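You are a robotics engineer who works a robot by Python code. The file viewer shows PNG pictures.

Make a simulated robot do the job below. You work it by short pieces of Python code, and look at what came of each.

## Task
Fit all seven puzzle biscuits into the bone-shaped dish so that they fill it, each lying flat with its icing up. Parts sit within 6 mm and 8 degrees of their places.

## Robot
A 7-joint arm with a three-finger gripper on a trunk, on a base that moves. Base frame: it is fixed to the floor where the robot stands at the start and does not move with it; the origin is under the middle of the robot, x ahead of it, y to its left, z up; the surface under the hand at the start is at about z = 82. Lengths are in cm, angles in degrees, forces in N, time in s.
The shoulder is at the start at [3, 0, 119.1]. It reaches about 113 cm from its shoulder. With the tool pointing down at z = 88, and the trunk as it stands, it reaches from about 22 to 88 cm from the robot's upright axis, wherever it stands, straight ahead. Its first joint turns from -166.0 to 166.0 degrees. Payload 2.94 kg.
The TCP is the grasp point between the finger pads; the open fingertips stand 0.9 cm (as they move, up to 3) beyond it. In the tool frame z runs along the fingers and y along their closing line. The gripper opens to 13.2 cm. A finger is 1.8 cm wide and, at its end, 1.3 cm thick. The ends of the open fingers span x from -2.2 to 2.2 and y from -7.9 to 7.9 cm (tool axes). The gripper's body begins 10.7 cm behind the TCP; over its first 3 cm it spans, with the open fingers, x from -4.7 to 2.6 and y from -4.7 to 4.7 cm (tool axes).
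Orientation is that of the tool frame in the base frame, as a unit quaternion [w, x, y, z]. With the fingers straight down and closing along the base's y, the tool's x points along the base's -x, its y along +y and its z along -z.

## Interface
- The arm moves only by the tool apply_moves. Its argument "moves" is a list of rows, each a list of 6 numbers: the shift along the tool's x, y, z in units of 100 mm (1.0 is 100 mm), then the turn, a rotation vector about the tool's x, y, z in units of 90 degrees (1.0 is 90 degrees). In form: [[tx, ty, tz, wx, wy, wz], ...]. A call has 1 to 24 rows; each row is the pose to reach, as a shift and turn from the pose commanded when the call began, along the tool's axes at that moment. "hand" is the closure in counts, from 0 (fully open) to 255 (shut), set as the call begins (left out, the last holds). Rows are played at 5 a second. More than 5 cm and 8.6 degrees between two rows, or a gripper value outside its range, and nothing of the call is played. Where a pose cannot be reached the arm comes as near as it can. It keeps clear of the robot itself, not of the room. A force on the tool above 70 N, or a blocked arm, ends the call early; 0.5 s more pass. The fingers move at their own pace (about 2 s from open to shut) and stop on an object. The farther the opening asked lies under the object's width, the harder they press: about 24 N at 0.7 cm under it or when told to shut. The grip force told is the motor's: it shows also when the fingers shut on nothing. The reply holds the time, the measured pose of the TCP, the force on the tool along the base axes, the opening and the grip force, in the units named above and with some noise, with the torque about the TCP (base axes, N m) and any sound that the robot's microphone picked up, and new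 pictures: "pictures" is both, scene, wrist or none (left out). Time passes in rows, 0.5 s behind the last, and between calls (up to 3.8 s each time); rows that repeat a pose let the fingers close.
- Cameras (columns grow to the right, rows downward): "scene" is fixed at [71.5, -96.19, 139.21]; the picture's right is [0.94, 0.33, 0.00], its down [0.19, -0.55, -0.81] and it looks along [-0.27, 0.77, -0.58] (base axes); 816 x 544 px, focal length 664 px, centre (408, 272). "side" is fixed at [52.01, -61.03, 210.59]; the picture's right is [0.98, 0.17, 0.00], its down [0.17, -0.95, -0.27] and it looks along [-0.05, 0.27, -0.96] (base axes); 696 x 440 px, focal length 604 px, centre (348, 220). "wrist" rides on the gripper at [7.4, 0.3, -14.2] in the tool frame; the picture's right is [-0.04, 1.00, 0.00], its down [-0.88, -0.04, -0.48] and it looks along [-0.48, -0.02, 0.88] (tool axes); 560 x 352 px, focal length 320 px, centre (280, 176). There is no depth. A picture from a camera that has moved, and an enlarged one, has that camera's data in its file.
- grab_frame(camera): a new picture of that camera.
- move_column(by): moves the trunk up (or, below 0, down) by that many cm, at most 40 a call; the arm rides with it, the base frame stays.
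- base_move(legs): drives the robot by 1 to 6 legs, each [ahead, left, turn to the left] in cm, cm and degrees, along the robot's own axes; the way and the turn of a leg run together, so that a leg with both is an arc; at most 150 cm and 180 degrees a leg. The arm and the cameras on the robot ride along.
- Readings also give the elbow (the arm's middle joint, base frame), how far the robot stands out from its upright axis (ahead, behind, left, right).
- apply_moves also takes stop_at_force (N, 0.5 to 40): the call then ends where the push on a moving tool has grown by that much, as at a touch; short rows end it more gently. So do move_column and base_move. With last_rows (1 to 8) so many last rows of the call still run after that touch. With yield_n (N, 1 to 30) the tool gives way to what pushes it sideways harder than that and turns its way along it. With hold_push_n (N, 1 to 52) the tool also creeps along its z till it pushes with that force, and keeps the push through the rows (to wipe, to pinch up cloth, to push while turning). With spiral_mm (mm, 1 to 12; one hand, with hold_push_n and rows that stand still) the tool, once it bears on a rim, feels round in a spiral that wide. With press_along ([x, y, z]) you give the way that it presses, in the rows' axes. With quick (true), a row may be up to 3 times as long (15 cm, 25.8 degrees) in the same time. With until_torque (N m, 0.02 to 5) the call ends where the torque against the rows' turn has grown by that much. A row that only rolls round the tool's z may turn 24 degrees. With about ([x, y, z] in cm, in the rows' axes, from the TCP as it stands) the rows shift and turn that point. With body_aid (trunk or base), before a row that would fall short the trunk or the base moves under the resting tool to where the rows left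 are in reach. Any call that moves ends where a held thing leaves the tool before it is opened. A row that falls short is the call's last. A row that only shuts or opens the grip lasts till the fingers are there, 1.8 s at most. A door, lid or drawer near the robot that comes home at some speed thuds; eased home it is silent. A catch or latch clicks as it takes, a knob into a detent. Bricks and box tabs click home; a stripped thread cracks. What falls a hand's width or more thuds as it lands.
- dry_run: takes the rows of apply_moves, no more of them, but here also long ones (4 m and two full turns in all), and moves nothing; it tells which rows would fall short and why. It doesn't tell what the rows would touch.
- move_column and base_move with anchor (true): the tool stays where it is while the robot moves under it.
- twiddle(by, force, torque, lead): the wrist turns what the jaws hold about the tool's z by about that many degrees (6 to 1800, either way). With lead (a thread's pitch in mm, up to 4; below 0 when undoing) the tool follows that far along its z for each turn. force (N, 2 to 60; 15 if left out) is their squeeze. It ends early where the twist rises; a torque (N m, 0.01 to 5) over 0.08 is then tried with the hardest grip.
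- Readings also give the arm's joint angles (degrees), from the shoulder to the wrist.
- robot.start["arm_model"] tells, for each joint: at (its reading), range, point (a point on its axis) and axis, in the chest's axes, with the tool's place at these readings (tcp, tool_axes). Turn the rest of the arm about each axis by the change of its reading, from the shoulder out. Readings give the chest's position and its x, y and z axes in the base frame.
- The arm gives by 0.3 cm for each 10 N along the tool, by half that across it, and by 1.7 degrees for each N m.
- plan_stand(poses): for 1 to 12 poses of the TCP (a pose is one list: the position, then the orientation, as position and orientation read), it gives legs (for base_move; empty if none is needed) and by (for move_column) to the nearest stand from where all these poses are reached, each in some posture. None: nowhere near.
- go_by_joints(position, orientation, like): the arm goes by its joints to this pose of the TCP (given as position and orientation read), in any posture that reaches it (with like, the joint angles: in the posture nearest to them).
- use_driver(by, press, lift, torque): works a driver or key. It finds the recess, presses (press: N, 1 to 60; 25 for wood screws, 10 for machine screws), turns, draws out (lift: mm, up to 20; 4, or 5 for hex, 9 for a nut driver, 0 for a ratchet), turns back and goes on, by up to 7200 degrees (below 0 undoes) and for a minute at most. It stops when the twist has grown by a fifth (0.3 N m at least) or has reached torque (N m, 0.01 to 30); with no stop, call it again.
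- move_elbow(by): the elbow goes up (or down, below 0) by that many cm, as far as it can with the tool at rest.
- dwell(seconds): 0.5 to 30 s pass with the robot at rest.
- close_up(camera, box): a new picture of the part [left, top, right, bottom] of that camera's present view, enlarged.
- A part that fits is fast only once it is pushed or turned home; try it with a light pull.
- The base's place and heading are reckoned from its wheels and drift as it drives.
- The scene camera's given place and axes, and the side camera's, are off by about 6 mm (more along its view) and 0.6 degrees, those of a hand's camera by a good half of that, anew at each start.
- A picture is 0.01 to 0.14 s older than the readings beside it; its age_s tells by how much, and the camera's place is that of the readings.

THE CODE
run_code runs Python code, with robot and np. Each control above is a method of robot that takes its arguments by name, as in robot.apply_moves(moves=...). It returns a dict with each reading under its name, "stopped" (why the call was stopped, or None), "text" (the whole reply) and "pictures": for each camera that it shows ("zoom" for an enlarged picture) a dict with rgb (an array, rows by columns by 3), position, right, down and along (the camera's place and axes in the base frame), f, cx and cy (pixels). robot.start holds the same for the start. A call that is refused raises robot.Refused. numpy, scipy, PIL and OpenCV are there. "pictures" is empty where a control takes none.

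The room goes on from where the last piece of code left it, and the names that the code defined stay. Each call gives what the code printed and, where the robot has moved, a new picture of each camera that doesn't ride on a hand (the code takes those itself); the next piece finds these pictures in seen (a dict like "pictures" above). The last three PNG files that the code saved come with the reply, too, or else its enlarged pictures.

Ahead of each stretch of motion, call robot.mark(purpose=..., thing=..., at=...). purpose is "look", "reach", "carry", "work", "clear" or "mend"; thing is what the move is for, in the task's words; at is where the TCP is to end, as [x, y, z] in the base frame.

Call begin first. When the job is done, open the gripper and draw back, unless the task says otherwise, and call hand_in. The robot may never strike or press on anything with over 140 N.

Request:
begin()

```text
The code runs in /workdir/runs/start0.
time: 0.0
position: [46.02, -19.25, 111.73]
orientation: [-0.001, -0.001, 1.0, 0.0]
force: [-0.7, -0.1, -0.4]
ft_torque: [0.02, -0.02, 0.01]
width: 13.21
finger_force: 0.1
joint angles: [24.1, -2.0, 23.9, 105.6, 0.1, 52.4, -24.2]
elbow: [13.23, -4.6, 160.66]
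trunk travel left (down, up): [-25.5, 28.5]
robot x, y, heading: [-0.0, -0.09, 0.1]
stands out: [52.4, 27.0, 27.0, 27.9]
chest position: [0.36, 0.03, 119.09]
chest axes: [[1.0, 0.0, -0.0032], [0.0, 1.0, 0.0003], [0.0032, -0.0003, 1.0]]
at 0 s; pictures: scene, side
```

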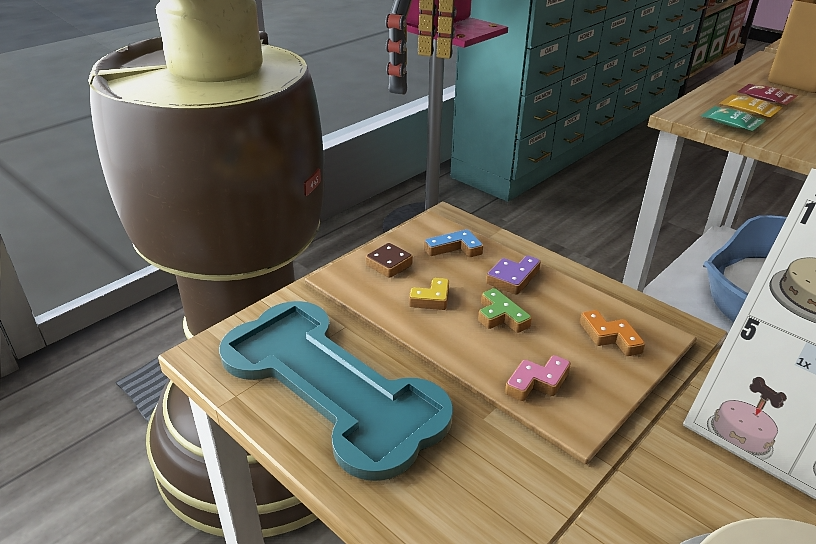

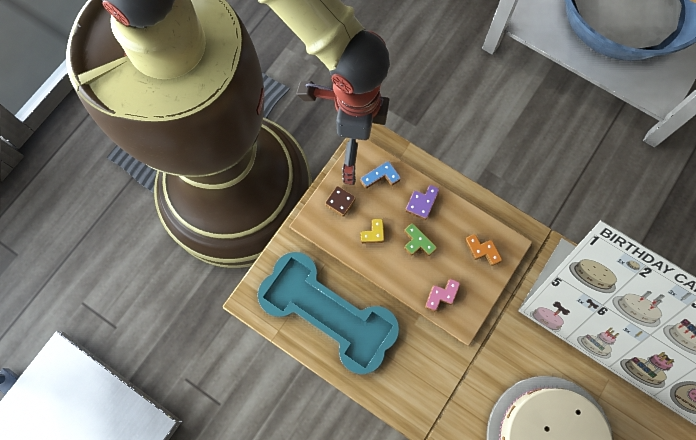

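```python
from PIL import Image
import json
print(robot.start.keys())
print(robot.start['arm_model'])
for k,v in robot.start['pictures'].items():
    print(k,{a:(b if a!='rgb' else b.shape) for a,b in v.items()})
def save(p,name,scale=1):
    im=Image.fromarray(np.asarray(p['rgb']).astype(np.uint8))
    if scale!=1: im=im.resize((int(im.width*scale),int(im.height*scale)),Image.LANCZOS)
    im.save(name)
def info(v): return {a:(b if a!='rgb' else b.shape) for a,b in v.items()}
r=robot.close_up(camera='side',box=[310,140,530,330]); Zb=r['pictures']['zoom']; print(info(Zb)); save(Zb,'side_b.png')
r=robot.close_up(camera='side',box=[245,240,415,385]); Zd=r['pictures']['zoom']; print(info(Zd)); save(Zd,'side_d.png')
r=robot.grab_frame(camera='wrist'); W0=r['pictures']['wrist']; print(info(W0)); save(W0,'w0.png',2)
```

```text
dict_keys(['stopped', 'text', 'time', 'position', 'orientation', 'force', 'ft_torque', 'width', 'finger_force', 'joint angles', 'elbow', 'trunk travel left (down, up)', 'robot x, y, heading', 'stands out', 'chest position', 'chest axes', 'pictures', 'arm_model'])
{'at': [24.12, -2.01, 23.91, 105.61, 0.06, 52.38, -24.16], 'range': [[-164.0, 164.0], [-84.0, 118.0], [-26.0, 95.0], [2.0, 147.0], [-164.0, 164.0], [-115.0, 115.0], [-172.0, 172.0]], 'point': [[2.67, 0.03, -17.68], [2.62, 0.03, 0.12], [1.83, 0.36, 22.46], [12.89, -4.62, 41.69], [24.78, -9.93, 36.99], [45.16, -19.04, 19.96], [45.2, -19.04, 12.96]], 'axis': [[0.0032, -0.0003, -1.0], [0.4086, 0.9127, 0.0011], [0.4086, 0.9127, 0.0011], [0.4086, 0.9127, 0.0011], [0.7259, -0.3243, -0.6065], [0.4092, 0.9124, 0.0019], [0.0054, -0.0003, -1.0]], 'slides': [False, False, False, False, False, False, False], 'tcp': [45.31, -19.05, -6.84], 'tool_axes': [[-1.0, -0.0001, -0.0054], [0.0, 1.0, -0.0003], [0.0054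, -0.0003, -1.0]]}
scene {'position': array([ 71.5 , -96.19, 139.21]), 'right': array([0.9444, 0.3287, 0.    ]), 'down': array([ 0.1916, -0.5505, -0.8125]), 'along': array([-0.2671,  0.7674, -0.5829]), 'f': 664.5, 'cx': 408.0, 'cy': 272.0, 'age_s': 0.038, 'rgb': (544, 816, 3)}
wrist {'position': array([ 38.6, -18.8, 125.9]), 'right': array([4.52e-02, 9.99e-01, 1.00e-04]), 'down': array([ 0.8791, -0.0398,  0.4749]), 'along': array([ 0.4745, -0.0214, -0.88  ]), 'f': 320.3, 'cx': 280.0, 'cy': 176.0, 'age_s': 0.028, 'rgb': (352, 560, 3)}
side {'position': array([ 52.01, -61.03, 210.59]), 'right': array([0.985 , 0.1726, 0.    ]), 'down': array([ 0.1662, -0.948 , -0.2713]), 'along': array([-0.0468,  0.2672, -0.9625]), 'f': 604.4, 'cx': 348.0, 'cy': 220.0, 'age_s': 0.044, 'rgb': (440, 696, 3)}
{'position': array([ 52.01, -61.03, 210.59]), 'right': array([0.985 , 0.1726, 0.    ]), 'down': array([ 0.1662, -0.948 , -0.2713]), 'along': array([-0.0468,  0.2672, -0.9625]), 'f': 1399.8, 'cx': 181.3, 'cy': 185.3, 'age_s': 0.044, 'rgb': (440, 696, 3)}
{'position': array([ 52.01, -61.03, 210.59]), 'right': array([0.985 , 0.1726, 0.    ]), 'down': array([ 0.1662, -0.948 , -0.2713]), 'along': array([-0.0468,  0.2672, -0.9625]), 'f': 1834.2, 'cx': 402.6, 'cy': -60.7, 'age_s': 0.044, 'rgb': (440, 696, 3)}
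{'position': array([ 38.6, -18.8, 125.9]), 'right': array([4.52e-02, 9.99e-01, 1.00e-04]), 'down': array([ 0.8791, -0.0398,  0.4749]), 'along': array([ 0.4745, -0.0214, -0.88  ]), 'f': 320.3, 'cx': 280.0, 'cy': 176.0, 'age_s': 0.028, 'rgb': (352, 560, 3)}
at 0 s; pictures: side_b.png, side_d.png, w0.png
```

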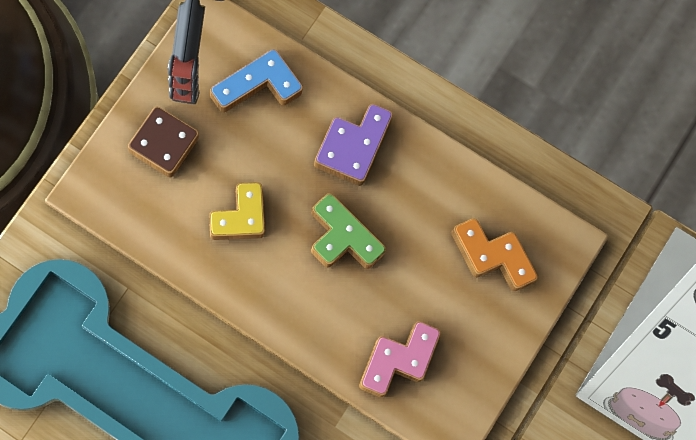

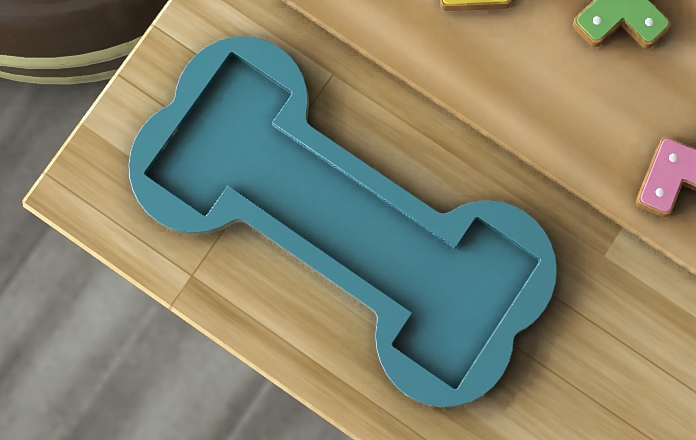

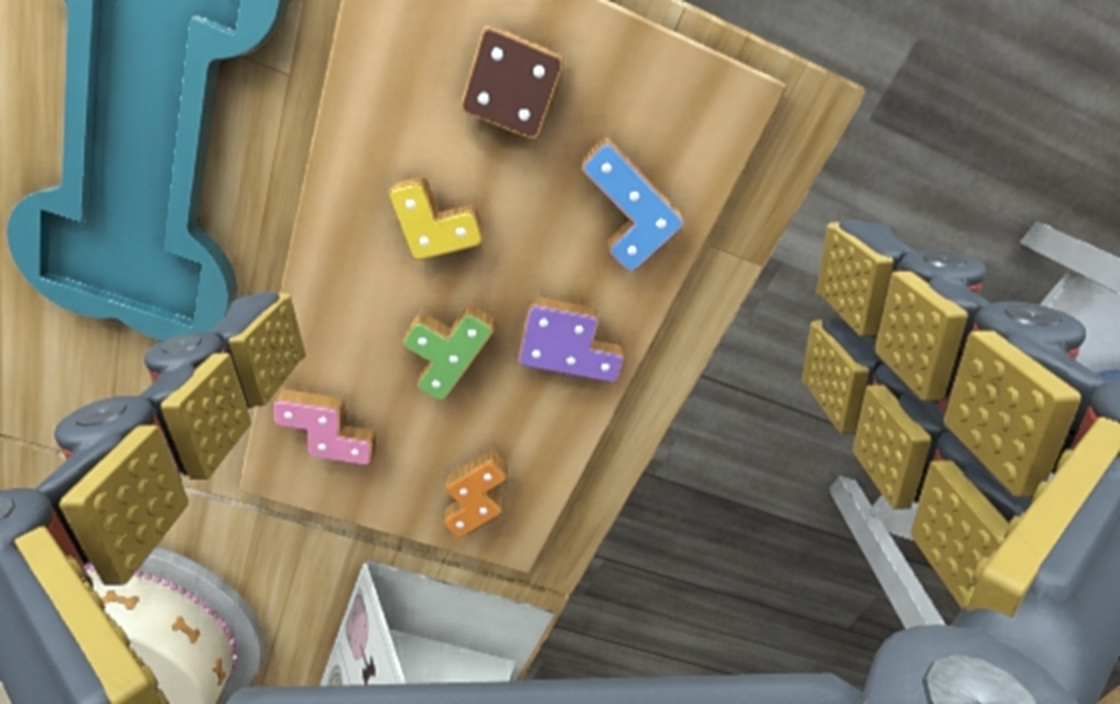

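```python
def zoom(cam,box,name=None,scale=1):
    p=robot.close_up(camera=cam,box=box)['pictures']['zoom']
    if name: save(p,name,scale)
    return p
S1=zoom('scene',[355,215,555,348],'sc1.png',1.5)
S2=zoom('scene',[470,280,670,413],'sc2.png',1.5)
S3=zoom('scene',[195,290,480,485],'sc3.png',1.5)
for p in (S1,S2,S3): print(info(p))
```

```text
{'position': array([ 71.5 , -96.19, 139.21]), 'right': array([0.9444, 0.3287, 0.    ]), 'down': array([ 0.1916, -0.5505, -0.8125]), 'along': array([-0.2671,  0.7674, -0.5829]), 'f': 2711.0, 'cx': 216.2, 'cy': 233.2, 'age_s': 0.038, 'rgb': (544, 816, 3)}
{'position': array([ 71.5 , -96.19, 139.21]), 'right': array([0.9444, 0.3287, 0.    ]), 'down': array([ 0.1916, -0.5505, -0.8125]), 'along': array([-0.2671,  0.7674, -0.5829]), 'f': 2711.0, 'cx': -253.0, 'cy': -32.0, 'age_s': 0.038, 'rgb': (544, 816, 3)}
{'position': array([ 71.5 , -96.19, 139.21]), 'right': array([0.9444, 0.3287, 0.    ]), 'down': array([ 0.1916, -0.5505, -0.8125]), 'along': array([-0.2671,  0.7674, -0.5829]), 'f': 1853.7, 'cx': 604.7, 'cy': -50.2, 'age_s': 0.038, 'rgb': (544, 816, 3)}
at 0 s; pictures: sc1.png, sc2.png, sc3.png
```

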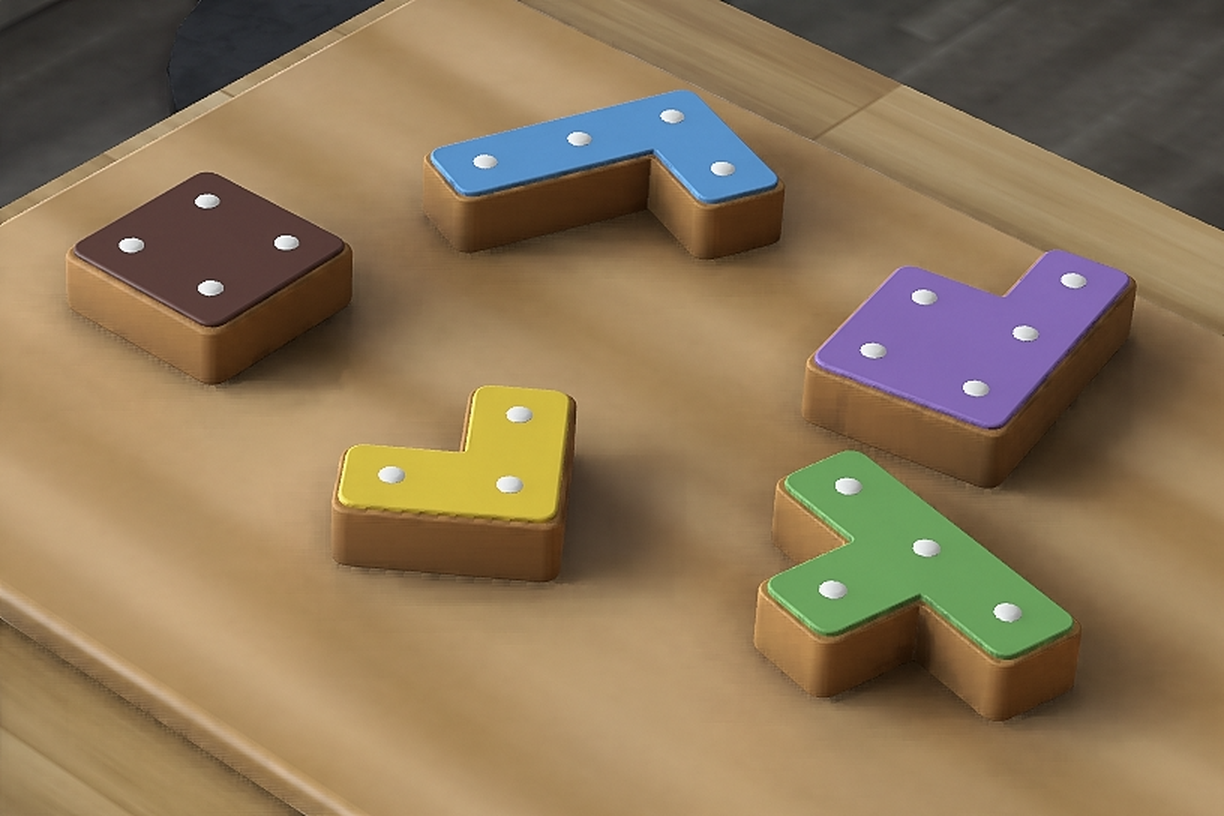

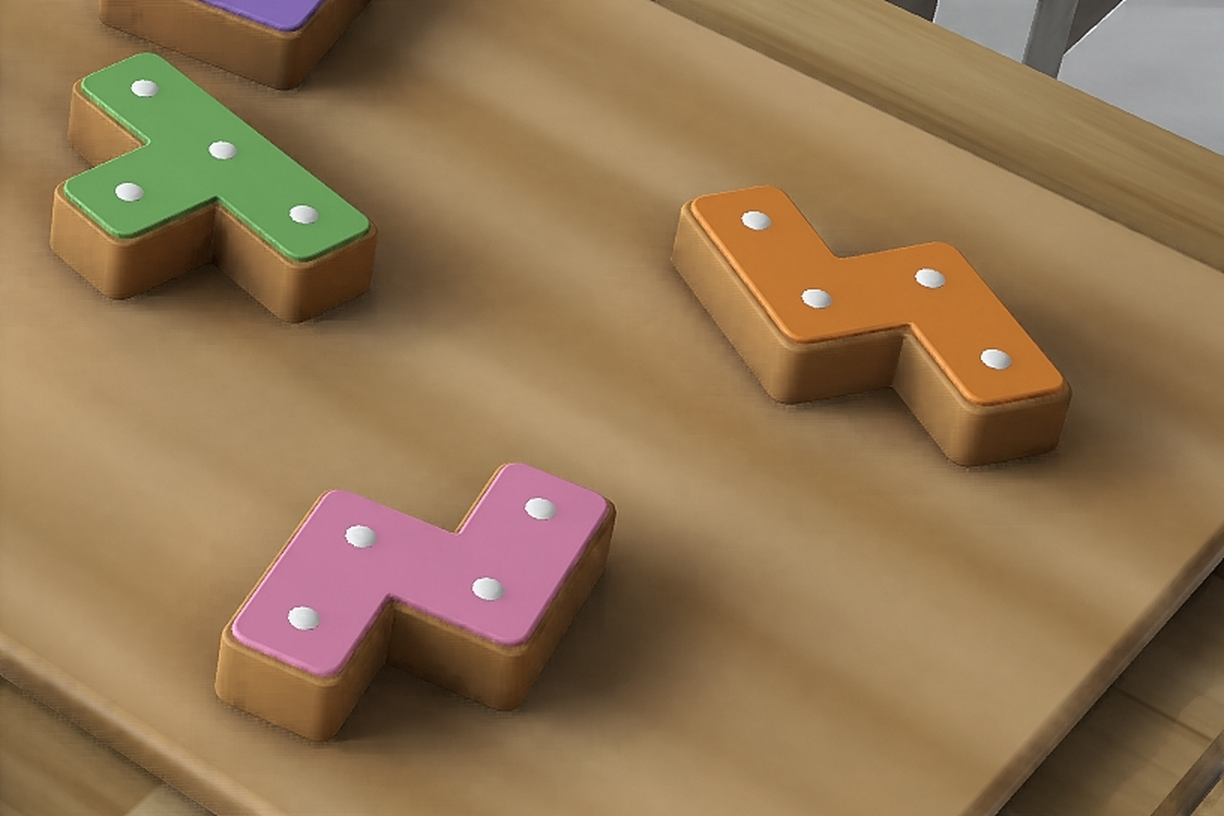

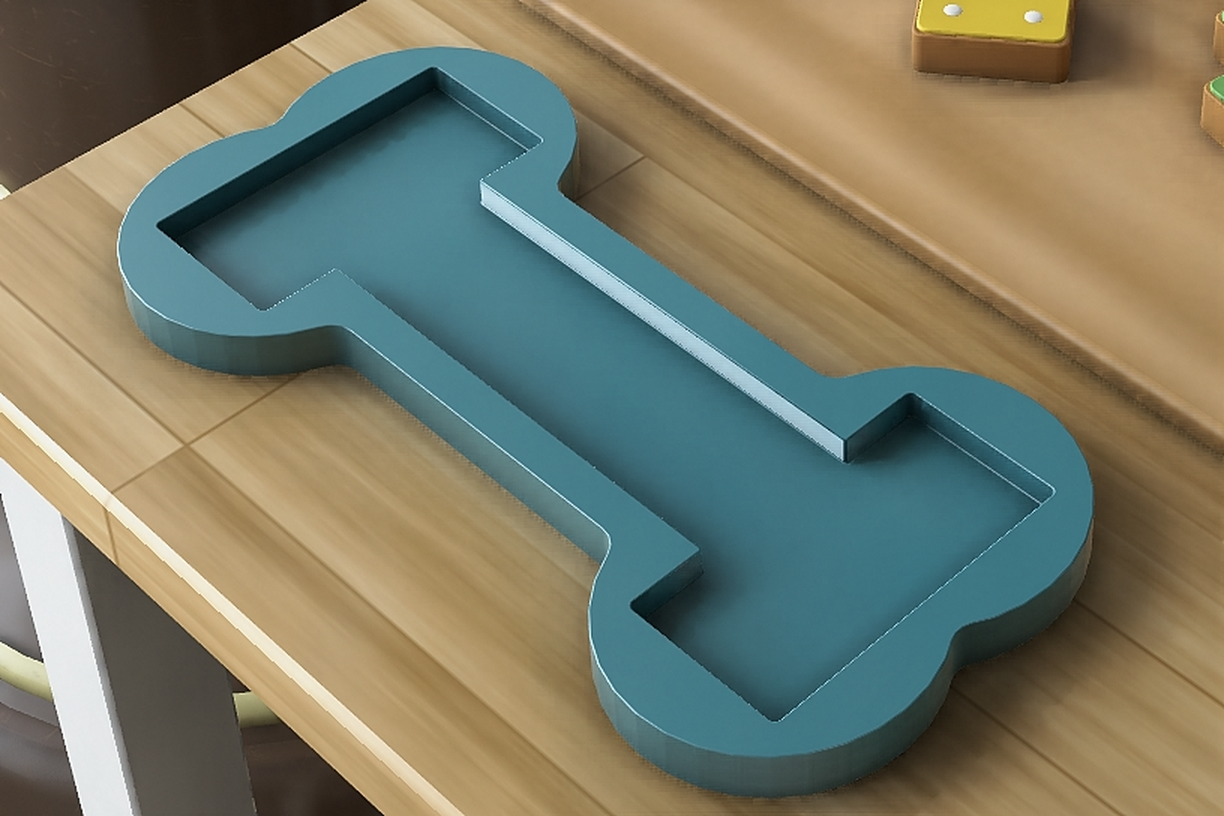

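```python
import cv2
from scipy import ndimage as ndi
from scipy.spatial.transform import Rotation as Rot
from scipy.optimize import least_squares
def Rcam(p):
    M=np.array([p['right'],p['down'],p['along']],float).T
    U,S,Vt=np.linalg.svd(M); return U@Vt
def ray(p,u,v):
    d=Rcam(p)@np.array([(u-p['cx'])/p['f'],(v-p['cy'])/p['f'],1.0]); return d/np.linalg.norm(d)
def onplane(p,u,v,z):
    d=ray(p,u,v); o=np.array(p['position'],float); return o+d*(z-o[2])/d[2]
def proj(p,X):
    c=(np.atleast_2d(X)-np.array(p['position']))@Rcam(p)
    return np.c_[p['cx']+p['f']*c[:,0]/c[:,2],p['cy']+p['f']*c[:,1]/c[:,2]]
# rough dots from side zoom Zb
rough={'brown':[(159,120),(182,134.5),(167,157),(144,142)],
'blue':[(226,91),(248,77),(271,63),(285,84)],
'purple':[(331,155),(341,131),(356,165),(366.5,141),(377,117)],
'yellow':[(222,222),(249.5,221),(249,195)],
'green':[(330,209),(349,228),(368.5,248),(329,247)],
'orange':[(470,233),(483,258),(508,246),(521,271)],
'pink':[(377,378),(387,352),(414,362),(424,337)]}
for k,v in rough.items():
    print(k,np.round([onplane(Zb,*q,85)[:2] for q in v],2).tolist())
def finddots(p,amin,amax):
    im=np.asarray(p['rgb']).astype(float)
    mn=im.min(2); mx=im.max(2)
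    m=(mn>135)&((mx-mn)<45)
    m=ndi.binary_opening(m,iterations=1)
    L,n=ndi.label(m); out=[]
    for i in range(1,n+1):
        ys,xs=np.nonzero(L==i)
        if amin<=len(xs)<=amax and np.ptp(xs)<2.5*np.ptp(ys)+2 and np.ptp(ys)<2.5*np.ptp(xs)+2: out.append((xs.mean()+0.5,ys.mean()+0.5,len(xs)))
    return out
P0=robot.start['pictures']
ZZ={}
tiles={c:[] for c in ('scene','side','wrist')}
for k,v in rough.items():
    X=np.array([onplane(Zb,*q,85) for q in v]); c=X.mean(0)
    for cam,(w,h) in (('scene',(136,90.67)),('side',(116,73.33)),('wrist',(140,88))):
        u,vv=proj(P0[cam],c)[0]
        H,Wd=P0[cam]['rgb'].shape[:2]
        l=int(np.clip(u-w/2,0,Wd-w)); t=int(np.clip(vv-h/2,0,H-h))
        z=zoom(cam,[l,t,l+int(w),t+int(h)]); ZZ[k,cam]=z
        d=finddots(z,40,1500)
        print(k,cam,len(d),np.round(d,1).tolist())
        im=np.asarray(z['rgb']).astype(np.uint8).copy()
        for q in d: cv2.drawMarker(im,(int(q[0]),int(q[1])),(255,0,0),cv2.MARKER_CROSS,12,1)
        tiles[cam].append(cv2.resize(im,(480,304)))
for cam,t in tiles.items():
    t=t+[np.zeros_like(t[0])]*2
    Image.fromarray(np.vstack([np.hstack(t[i:i+3]) for i in (0,3,6)])).save(cam+'_t.png')
```

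```text
brown [[42.72, -20.21], [45.11, -21.25], [44.11, -23.68], [41.72, -22.6]]
blue [[48.48, -16.26], [50.31, -14.5], [52.25, -12.72], [53.89, -14.59]]
purple [[59.22, -20.83], [59.81, -18.33], [61.67, -21.39], [62.31, -18.89], [62.96, -16.36]]
yellow [[50.22, -28.99], [52.71, -28.45], [52.27, -26.0]]
green [[59.88, -26.03], [61.88, -27.53], [63.91, -29.09], [60.32, -29.63]]
orange [[72.95, -26.07], [74.4, -28.21], [76.54, -26.69], [77.97, -28.82]]
pink [[66.3, -40.83], [66.87, -38.35], [69.39, -38.82], [69.99, -36.41]]
brown scene 9 [[748.0, 161.2, 223.0], [655.7, 183.6, 233.0], [383.4, 222.3, 249.0], [460.7, 263.0, 270.0], [308.9, 265.4, 266.0], [386.7, 307.5, 282.0], [689.3, 431.5, 276.0], [564.0, 490.5, 300.0], [679.7, 500.2, 299.0]]
brown side 12 [[388.1, 5.2, 136.0], [629.2, 26.8, 174.0], [571.2, 63.6, 174.0], [669.2, 81.9, 179.0], [512.7, 100.3, 177.0], [339.1, 175.8, 196.0], [398.7, 212.8, 202.0], [299.9, 232.6, 200.0], [359.5, 269.9, 204.0], [573.3, 367.3, 185.0], [576.8, 435.3, 135.0], [504.5, 436.6, 92.0]]
brown wrist 5 [[254.6, 84.2, 368.0], [338.1, 119.1, 357.0], [227.3, 172.8, 338.0], [308.7, 205.6, 329.0], [473.0, 312.0, 254.0]]
blue scene 10 [[443.2, 241.1, 218.0], [352.2, 263.3, 224.0], [259.7, 285.5, 233.0], [492.7, 292.4, 235.0], [64.8, 365.0, 267.0], [690.1, 418.2, 280.0], [789.4, 453.9, 292.0], [640.1, 470.6, 291.0], [740.3, 507.7, 299.0], [293.2, 533.5, 280.0]]
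blue side 12 [[389.2, 182.8, 174.0], [331.3, 219.5, 177.0], [429.2, 237.9, 179.0], [272.7, 256.3, 177.0], [664.5, 324.4, 202.0], [99.1, 331.7, 194.0], [571.6, 358.3, 202.0], [158.7, 368.8, 202.0], [637.6, 386.2, 204.0], [59.9, 388.6, 200.0], [544.0, 420.5, 203.0], [119.5, 425.9, 203.0]]
blue wrist 4 [[225.1, 67.9, 258.0], [280.6, 124.8, 240.0], [334.2, 179.5, 223.0], [276.2, 233.2, 210.0]]
purple scene 11 [[89.1, 61.1, 216.0], [4.1, 83.4, 86.0], [138.6, 112.4, 237.0], [482.4, 222.2, 277.0], [336.1, 238.3, 282.0], [435.5, 273.9, 289.0], [286.1, 290.7, 298.0], [386.5, 327.7, 304.0], [261.5, 423.8, 332.0], [338.0, 484.1, 349.0], [246.7, 525.2, 371.0]]
purple side 13 [[137.2, 20.8, 174.0], [79.3, 57.5, 177.0], [177.2, 75.9, 179.0], [20.7, 94.4, 179.0], [412.5, 162.4, 201.0], [319.6, 196.3, 204.0], [385.5, 224.3, 203.0], [292.1, 258.5, 205.0], [358.3, 286.8, 206.0], [81.2, 361.3, 183.0], [288.3, 397.8, 207.0], [85.1, 431.1, 188.0], [12.5, 433.5, 177.0]]
purple wrist 8 [[231.1, 106.4, 200.0], [302.0, 120.0, 199.0], [87.7, 127.1, 212.0], [217.0, 168.8, 187.0], [51.4, 178.8, 207.0], [286.2, 181.9, 183.0], [354.6, 194.7, 177.0], [16.5, 228.5, 194.0]]
yellow scene 10 [[125.4, 12.3, 252.0], [202.7, 53.0, 270.0], [50.9, 55.4, 265.0], [128.7, 97.5, 281.0], [778.3, 158.7, 297.0], [431.3, 221.5, 279.0], [306.1, 280.5, 299.0], [421.8, 290.1, 303.0], [753.6, 291.7, 330.0], [738.7, 393.3, 375.0]]
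yellow side 14 [[613.6, 10.3, 204.0], [200.7, 20.8, 202.0], [679.6, 38.2, 204.0], [101.9, 40.6, 200.0], [586.1, 72.6, 204.0], [161.5, 77.9, 203.0], [652.4, 100.7, 209.0], [375.2, 175.3, 183.0], [582.5, 211.9, 212.0], [378.9, 245.1, 183.0], [306.5, 248.0, 187.0], [633.9, 263.0, 208.0], [582.2, 311.5, 214.0], [685.4, 314.6, 216.0]]
yellow wrist 4 [[236.6, 108.4, 241.0], [338.2, 164.0, 226.0], [264.3, 182.9, 220.0], [503.1, 345.8, 184.0]]
green scene 10 [[402.1, 10.2, 281.0], [501.4, 45.9, 292.0], [352.1, 62.6, 291.0], [452.3, 99.7, 299.0], [7.7, 125.4, 218.0], [3.4, 194.2, 82.0], [327.6, 195.8, 336.0], [404.1, 256.2, 352.0], [312.7, 297.2, 372.0], [483.5, 319.3, 367.0]]
green side 10 [[316.1, 24.6, 205.0], [382.4, 52.7, 209.0], [105.2, 127.3, 181.0], [312.3, 163.8, 207.0], [109.1, 197.2, 188.0], [36.6, 199.9, 189.0], [364.0, 215.0, 209.0], [677.6, 226.7, 190.0], [312.2, 263.5, 214.0], [415.3, 266.6, 215.0]]
green wrist 11 [[475.1, 90.4, 204.0], [546.0, 103.9, 202.0], [331.7, 110.8, 216.0], [233.2, 127.1, 216.0], [461.0, 152.9, 189.0], [295.3, 162.7, 204.0], [530.1, 165.8, 184.0], [260.5, 212.5, 194.0], [33.3, 285.6, 175.0], [32.0, 338.8, 162.0], [98.1, 347.6, 128.0]]
orange scene 5 [[261.2, 205.3, 351.0], [431.7, 261.9, 370.0], [320.6, 281.8, 377.0], [495.9, 341.0, 388.0], [50.0, 487.9, 489.0]]
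orange side 6 [[287.6, 172.7, 190.0], [386.4, 208.4, 192.0], [25.3, 212.6, 215.0], [321.5, 237.6, 194.0], [420.8, 273.5, 195.0], [169.2, 437.3, 78.0]]
orange wrist 5 [[38.3, 60.9, 155.0], [303.6, 110.6, 122.0], [254.9, 139.8, 118.0], [294.9, 178.3, 110.0], [248.3, 205.8, 106.0]]
pink scene 5 [[764.8, 6.7, 325.0], [493.8, 211.7, 485.0], [317.9, 238.9, 504.0], [442.6, 290.4, 519.0], [261.9, 318.9, 537.0]]
pink side 5 [[666.8, 5.1, 149.0], [415.3, 172.1, 232.0], [319.3, 211.0, 236.0], [389.3, 240.1, 237.0], [292.6, 279.4, 240.0]]
pink wrist 8 [[539.4, 7.0, 202.0], [504.5, 56.5, 194.0], [209.1, 119.0, 175.0], [277.4, 129.6, 168.0], [276.1, 182.8, 160.0], [342.2, 192.8, 158.0], [556.5, 271.6, 69.0], [552.3, 337.8, 106.0]]
at 0 s; pictures: scene_t.png, side_t.png, wrist_t.png
```

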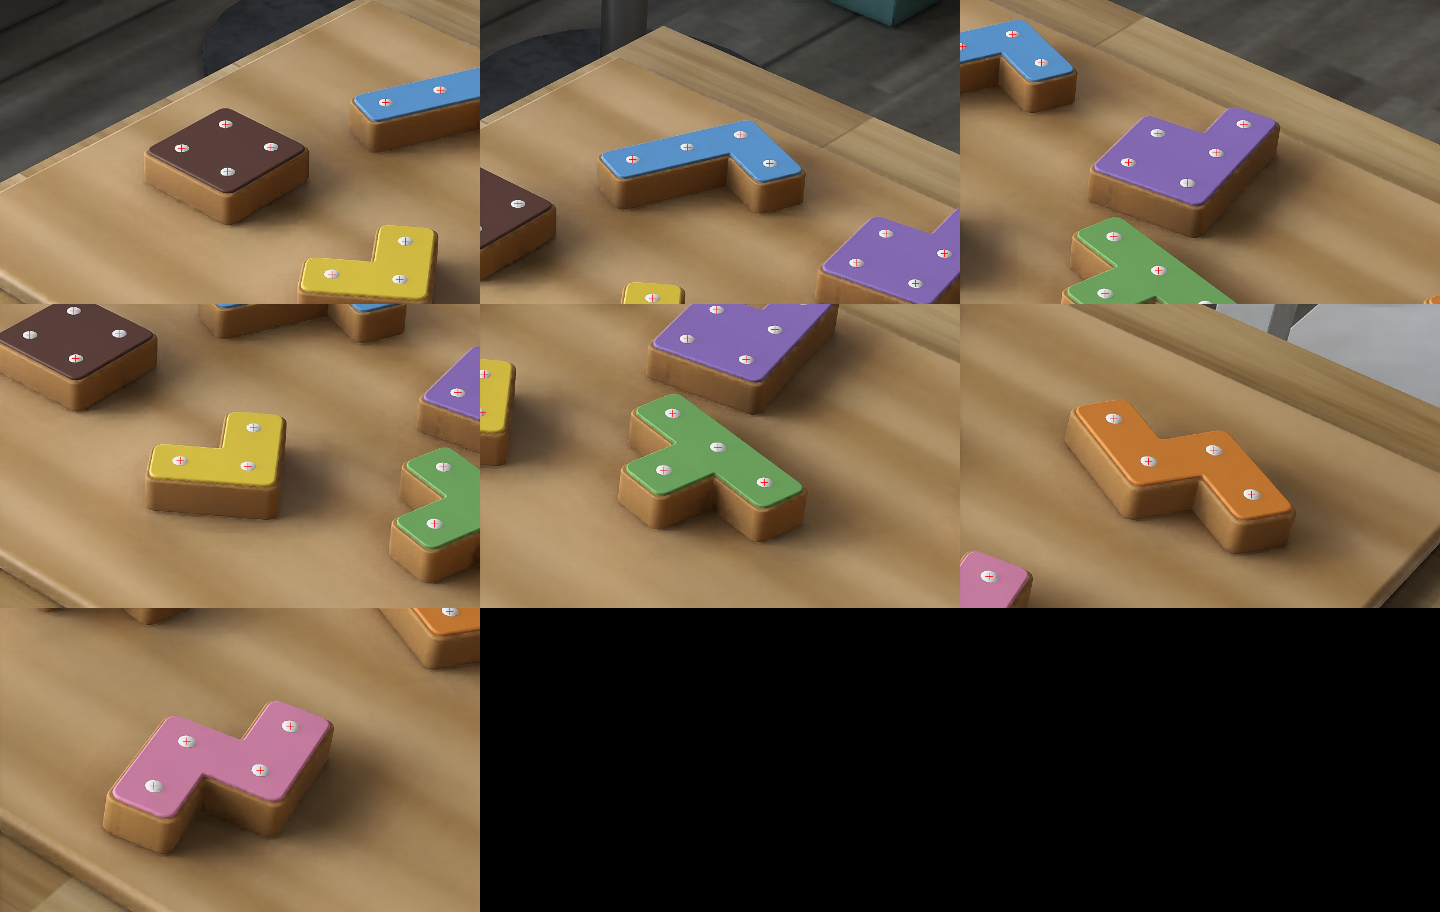

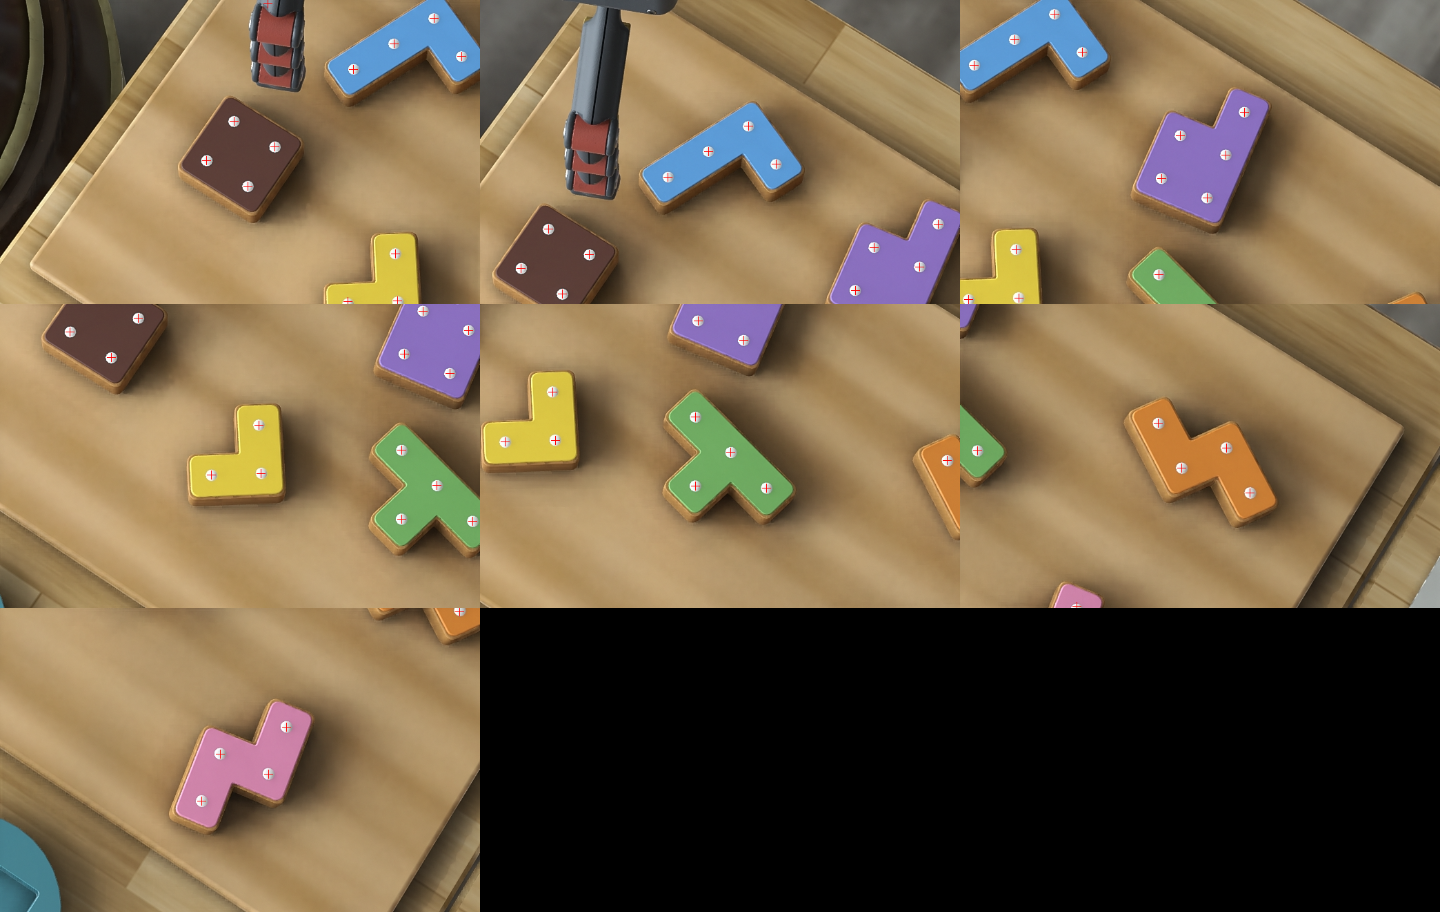

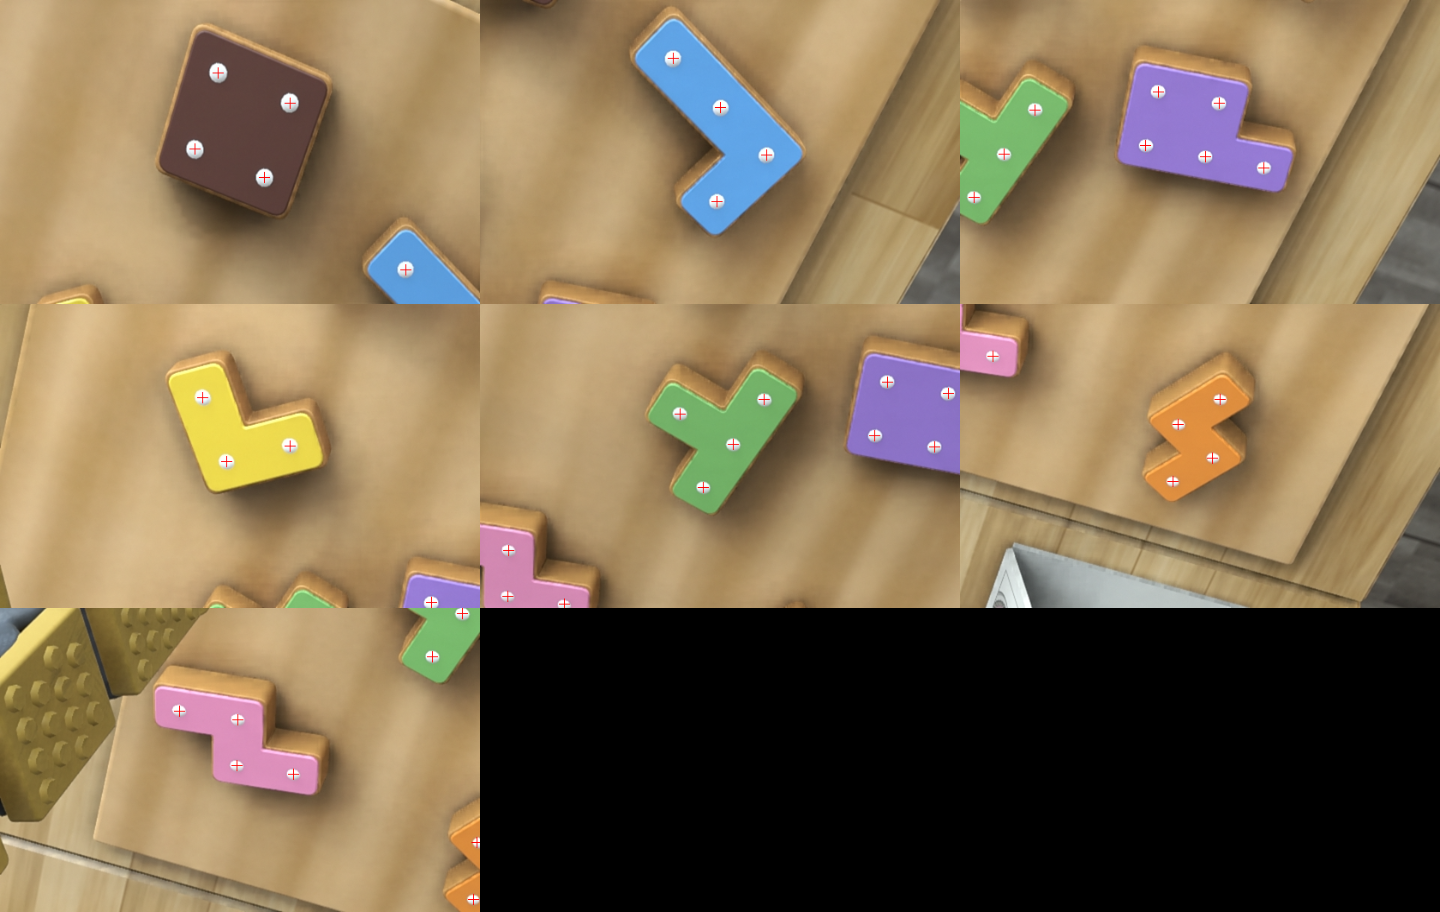

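```python
cells={'brown':[(0,0),(1,0),(1,-1),(0,-1)],'blue':[(0,0),(1,0),(2,0),(2,-1)],'purple':[(0,0),(0,1),(1,0),(1,1),(1,2)],
'yellow':[(0,0),(1,0),(1,1)],'green':[(0,0),(1,0),(2,0),(1,-1)],'orange':[(0,0),(1,0),(1,1),(2,1)],'pink':[(0,0),(1,0),(1,-1),(2,-1)]}
names=list(cells)
def R2(a): 
    a=np.radians(a); return np.array([[np.cos(a),-np.sin(a)],[np.sin(a),np.cos(a)]])
def fit2(A,B):
    A=np.array(A,float);B=np.array(B,float)
    a=A-A.mean(0);b=B-B.mean(0)
    th=np.degrees(np.arctan2((a[:,0]*b[:,1]-a[:,1]*b[:,0]).sum(),(a*b).sum()))
    s=((a@R2(th).T)*b).sum()/(a*a).sum()
    t=B.mean(0)-R2(th)@A.mean(0)
    return t,th,s
obs=[]  # (piece, cam, pic, idx, u, v)
init={}
for k,v in rough.items():
    X=np.array([onplane(Zb,*q,85) for q in v])
    t,th,s=fit2(np.array(cells[k])*2.56,X[:,:2]); init[k]=[*t,th]
    for cam in ('scene','side','wrist'):
        z=ZZ[k,cam]; d=np.array(finddots(z,40,1500))
        Y=np.array([onplane(z,q[0],q[1],84) for q in d])
        # best common offset
        best=None
        for y in Y:
            off=y[:2]-X[0,:2]
            if np.linalg.norm(off)>3: continue
            D=np.linalg.norm(Y[None,:,:2]-(X[:,None,:2]+off),axis=2)
            e=D.min(1).sum()
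            if best is None or e<best[0]: best=(e,D.argmin(1),off)
        print(k,cam,round(best[0],2),np.round(best[2],2),np.round(fit2(cells[k],Y[best[1],:2])[1:],3))
        for i,j in enumerate(best[1]): obs.append((k,cam,z,i,d[j,0],d[j,1]))
def corr(p,e):
    q=dict(p); R=Rcam(p)
    q['position']=np.array(p['position'],float)+R@e[:3]
    R=R@Rot.from_rotvec(np.radians(e[3:6])).as_matrix()
    q['right'],q['down'],q['along']=R[:,0],R[:,1],R[:,2]
    return q
def unpack(x):
    E={'scene':x[0:6],'side':x[6:12],'wrist':x[12:18]}
    return E,x[18],x[19],{k:x[20+3*i:23+3*i] for i,k in enumerate(names)}
sig={'scene':np.array([.35,.35,.6,.35,.35,.35]),'side':np.array([.35,.35,.6,.35,.35,.35]),'wrist':np.array([.2,.2,.35,.22,.22,.22])}
def res(x,raw=False):
    E,pitch,zt,PP=unpack(x); r=[]
    for k,cam,z,i,u,v in obs:
        xy=PP[k][:2]+R2(PP[k][2])@(np.array(cells[k][i])*pitch)
        r+=list((proj(corr(z,E[cam]),[*xy,zt])[0]-[u,v])/0.5)
    if raw: return np.array(r)*0.5
    for c in E: r+=list(E[c]/sig[c])
    return np.array(r)
x0=np.r_[np.zeros(18),2.6,84,np.concatenate([init[k] for k in names])]
sol=least_squares(res,x0)
E,pitch,zt,PP=unpack(sol.x)
sd=np.sqrt(np.diag(np.linalg.inv(sol.jac.T@sol.jac)))
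np.set_printoptions(precision=3,suppress=True,linewidth=160)
print(E,pitch,zt,PP,sep='\n'); print(sd); print(res(sol.x,True).std(),abs(res(sol.x,True)).max())
```

```text
brown scene 0.13 [-1.29  1.67] [-23.705   2.646]
brown side 0.08 [-0.03  0.26] [-23.205   2.611]
brown wrist 0.14 [-0.73  0.  ] [-23.695   2.642]
blue scene 0.43 [-1.14  1.66] [42.786  2.634]
blue side 0.33 [0.01 0.3 ] [43.577  2.613]
blue wrist 0.45 [-0.6   0.04] [43.193  2.639]
purple scene 0.54 [-0.94  1.5 ] [-14.758   2.621]
purple side 0.39 [0.07 0.32] [-14.351   2.614]
purple wrist 0.55 [-0.46 -0.07] [-14.732   2.641]
yellow scene 0.21 [-1.02  1.45] [11.765  2.631]
yellow side 0.18 [0.11 0.21] [12.176  2.61 ]
yellow wrist 0.23 [-0.57 -0.21] [11.862  2.642]
green scene 0.53 [-0.96  1.43] [-37.201   2.64 ]
green side 0.42 [0.02 0.29] [-36.818   2.612]
green wrist 0.5 [-0.53 -0.16] [-37.255   2.639]
orange scene 0.38 [-0.64  1.24] [-56.253   2.636]
orange side 0.24 [0.22 0.28] [-55.797   2.617]
orange wrist 0.39 [-0.21 -0.28] [-56.224   2.642]
pink scene 0.3 [-0.74  1.12] [76.401  2.623]
pink side 0.25 [0.17 0.13] [76.79   2.615]
pink wrist 0.37 [-0.41 -0.54] [76.417  2.641]
{'scene': array([-0.562,  0.258,  0.114,  0.027,  0.423, -0.453]), 'side': array([-0.014, -0.071,  0.089,  0.079, -0.239,  0.082]), 'wrist': array([ 0.081,  0.183,  0.028, -0.067,  0.214, -0.302])}
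2.593450153173086
84.82848914108652
{'brown': array([ 42.164, -20.062, -23.307]), 'blue': array([ 47.927, -16.1  ,  43.524]), 'purple': array([ 58.64 , -20.637, -14.386]), 'yellow': array([ 49.745, -28.838,  12.169]), 'green': array([ 59.264, -25.827, -36.915]), 'orange': array([ 72.421, -25.901, -55.878]), 'pink': array([ 65.768, -40.688,  76.742])}
[0.228 0.26  0.348 0.039 0.118 0.088 0.261 0.273 0.456 0.121 0.123 0.142 0.188 0.179 0.242 0.073 0.101 0.131 0.013 0.319 0.198 0.19  0.201 0.204 0.198 0.19
 0.212 0.192 0.179 0.194 0.18  0.229 0.209 0.186 0.189 0.241 0.195 0.192 0.216 0.187 0.183]
0.08097876848251834 0.24489056022935074
at 0 s; pictures: none, as the robot has not moved
```

```python
D1=zoom('scene',[215,295,351,386],'d1.png',1.5)
D2=zoom('scene',[325,378,461,469],'d2.png',1.5)
D3=zoom('wrist',[0,60,176,171],'d3.png',2)
D4=zoom('side',[235,245,351,318]);D5=zoom('side',[310,300,426,373]); D6=zoom('wrist',[0,0,176,110])
```

```text
at 0 s; pictures: d1.png, d2.png, d3.png
```

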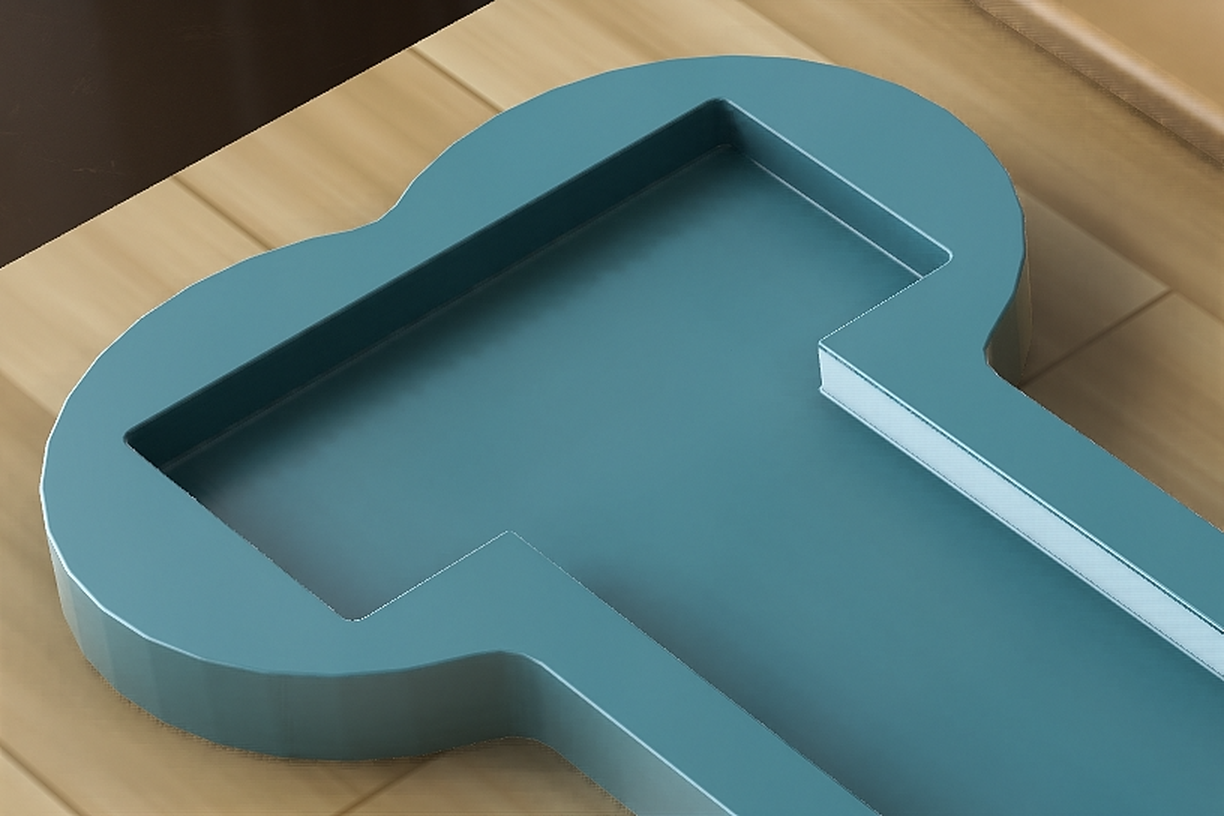

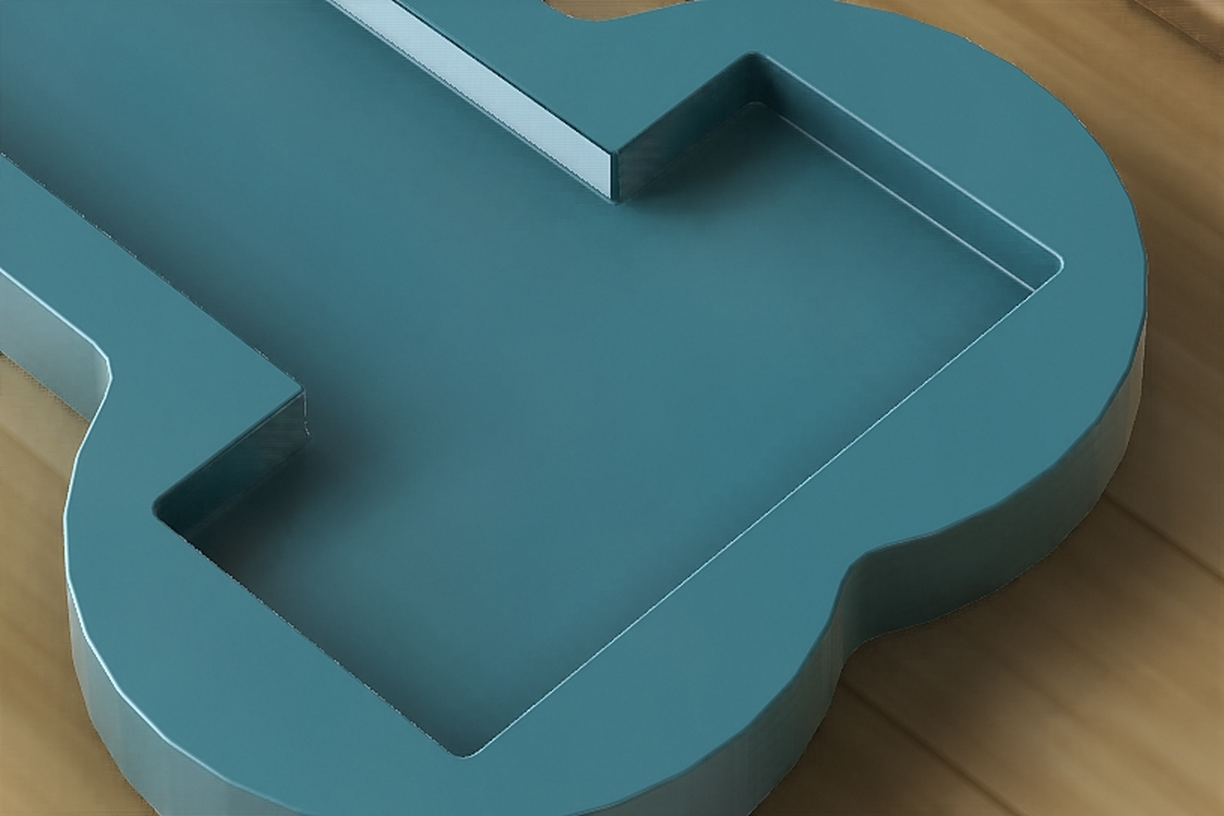

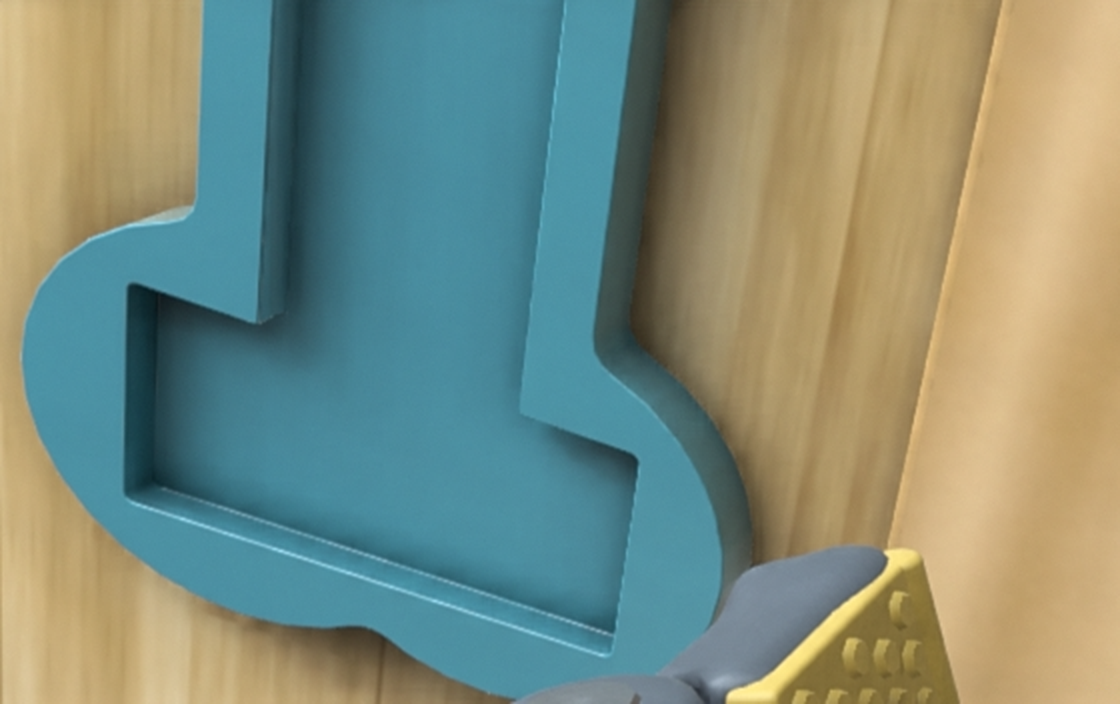

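```python
# dish frame: u along the long axis (toward +x), v to its left; origin centre
def pocket(c,p=2.6):
    a,b,h,s=5*p+c,3*p-c,2*p+c,p+c
    return np.array([(-a,-h),(-b,-h),(-b,-s),(b,-s),(b,-h),(a,-h),(a,h),(b,h),(b,s),(-b,s),(-b,h),(-a,h)])
dobs=[('scene',D1,0,119/1.5,436/1.5),('scene',D1,1,352/1.5,625/1.5),('scene',D1,2,510/1.5,530/1.5),('scene',D1,9,819/1.5,342/1.5),('scene',D1,10,957/1.5,256/1.5),('scene',D1,11,719/1.5,95/1.5),
('scene',D2,3,303/1.5,388/1.5),('scene',D2,4,147/1.5,509/1.5),('scene',D2,5,463/1.5,763/1.5),('scene',D2,6,1068/1.5,263/1.5),('scene',D2,7,754/1.5,48/1.5),('scene',D2,8,615/1.5,152/1.5),
('wrist',D3,3,257/2,323/2),('wrist',D3,4,128/2,281/2),('wrist',D3,5,124/2,498/2),('wrist',D3,6,611/2,657/2),('wrist',D3,7,639/2,456/2),('wrist',D3,8,521/2,414/2),
('side',Zd,0,144,176),('side',Zd,1,207,217),('side',Zd,2,228,185),('side',Zd,3,412,313),('side',Zd,4,391,346),('side',Zd,5,458,391),('side',Zd,6,542,260),('side',Zd,7,477,215),('side',Zd,8,457,247),('side',Zd,9,273,123),('side',Zd,10,293,92),('side',Zd,11,231,51)]
def dres(x):
    r=[]
    Q=pocket(x[4],pitch)@R2(x[2]).T+x[:2]
    for cam,z,i,u,v in dobs: r+=list(proj(corr(z,E[cam]),[*Q[i],x[3]])[0]-[u,v])
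    return np.array(r)
ds=least_squares(dres,[45,-48,-25,83.5,0.1]); DX=ds.x; print(DX, dres(DX).std()); print(dres(DX).reshape(-1,2).T)
def zat(p,xy,u,v):
    d=ray(p,u,v);o=p['position']; t=((np.array(xy)-o[:2])@d[:2])/(d[:2]@d[:2]); return o[2]+t*d[2]
Q=pocket(DX[4],pitch)@R2(DX[2]).T+DX[:2]
c2=corr(D2,E['scene']);c1=corr(D1,E['scene'])
print('floor',zat(c2,Q[8],616/1.5,203/1.5),zat(c1,Q[9],821/1.5,391/1.5),zat(c2,Q[3],308/1.5,438/1.5))
q=onplane(c1,340/1.5,675/1.5,DX[3]); print('table',zat(c1,q[:2],350/1.5,761/1.5))
# rectified top views of the biscuits from the scene and side cameras
def rect(p,org,ang,z,ur,vr,ppc=60):
    us=np.arange(ur[0],ur[1],1/ppc)+0.5/ppc; vs=np.arange(vr[1],vr[0],-1/ppc)-0.5/ppc
    U,V=np.meshgrid(us,vs); XY=np.c_[U.ravel(),V.ravel()]@R2(ang).T+org
    uv=proj(p,np.c_[XY,np.full(len(XY),z)])-0.5
    return cv2.remap(np.asarray(p['rgb']).astype(np.uint8),uv[:,0].reshape(U.shape).astype(np.float32),uv[:,1].reshape(U.shape).astype(np.float32),cv2.INTER_CUBIC)
save(ZZ['yellow','scene'],'y.png',2)
save(ZZ['pink','scene'],'p.png',2)
```

```text
[ 44.472 -45.92  -24.144  83.706   0.082] 0.7631966170531859
[[-0.169  0.043 -0.082 -1.248  0.504  1.175  1.716 -0.747  0.045  0.923  0.538 -0.411  0.22  -0.568 -0.388  0.178  0.819 -1.372 -0.987 -1.397 -0.52  -0.197
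  -0.637 -1.723 -0.485 -0.735 -1.576 -0.999  0.279  0.261]
 [ 1.208  0.272 -0.475  0.098  0.328 -0.272 -0.317 -0.378  0.309 -0.468 -0.401  1.145  0.621 -0.782  0.846  0.669 -0.134 -0.131 -2.136  0.181  1.043 -0.283
  -0.949 -0.331 -0.595  0.505 -0.065 -0.324  0.392 -0.334]]
floor 82.8156407388675 82.79735643095024 82.80327492813635
table 82.14943486303262
at 0 s; pictures: y.png, p.png
```

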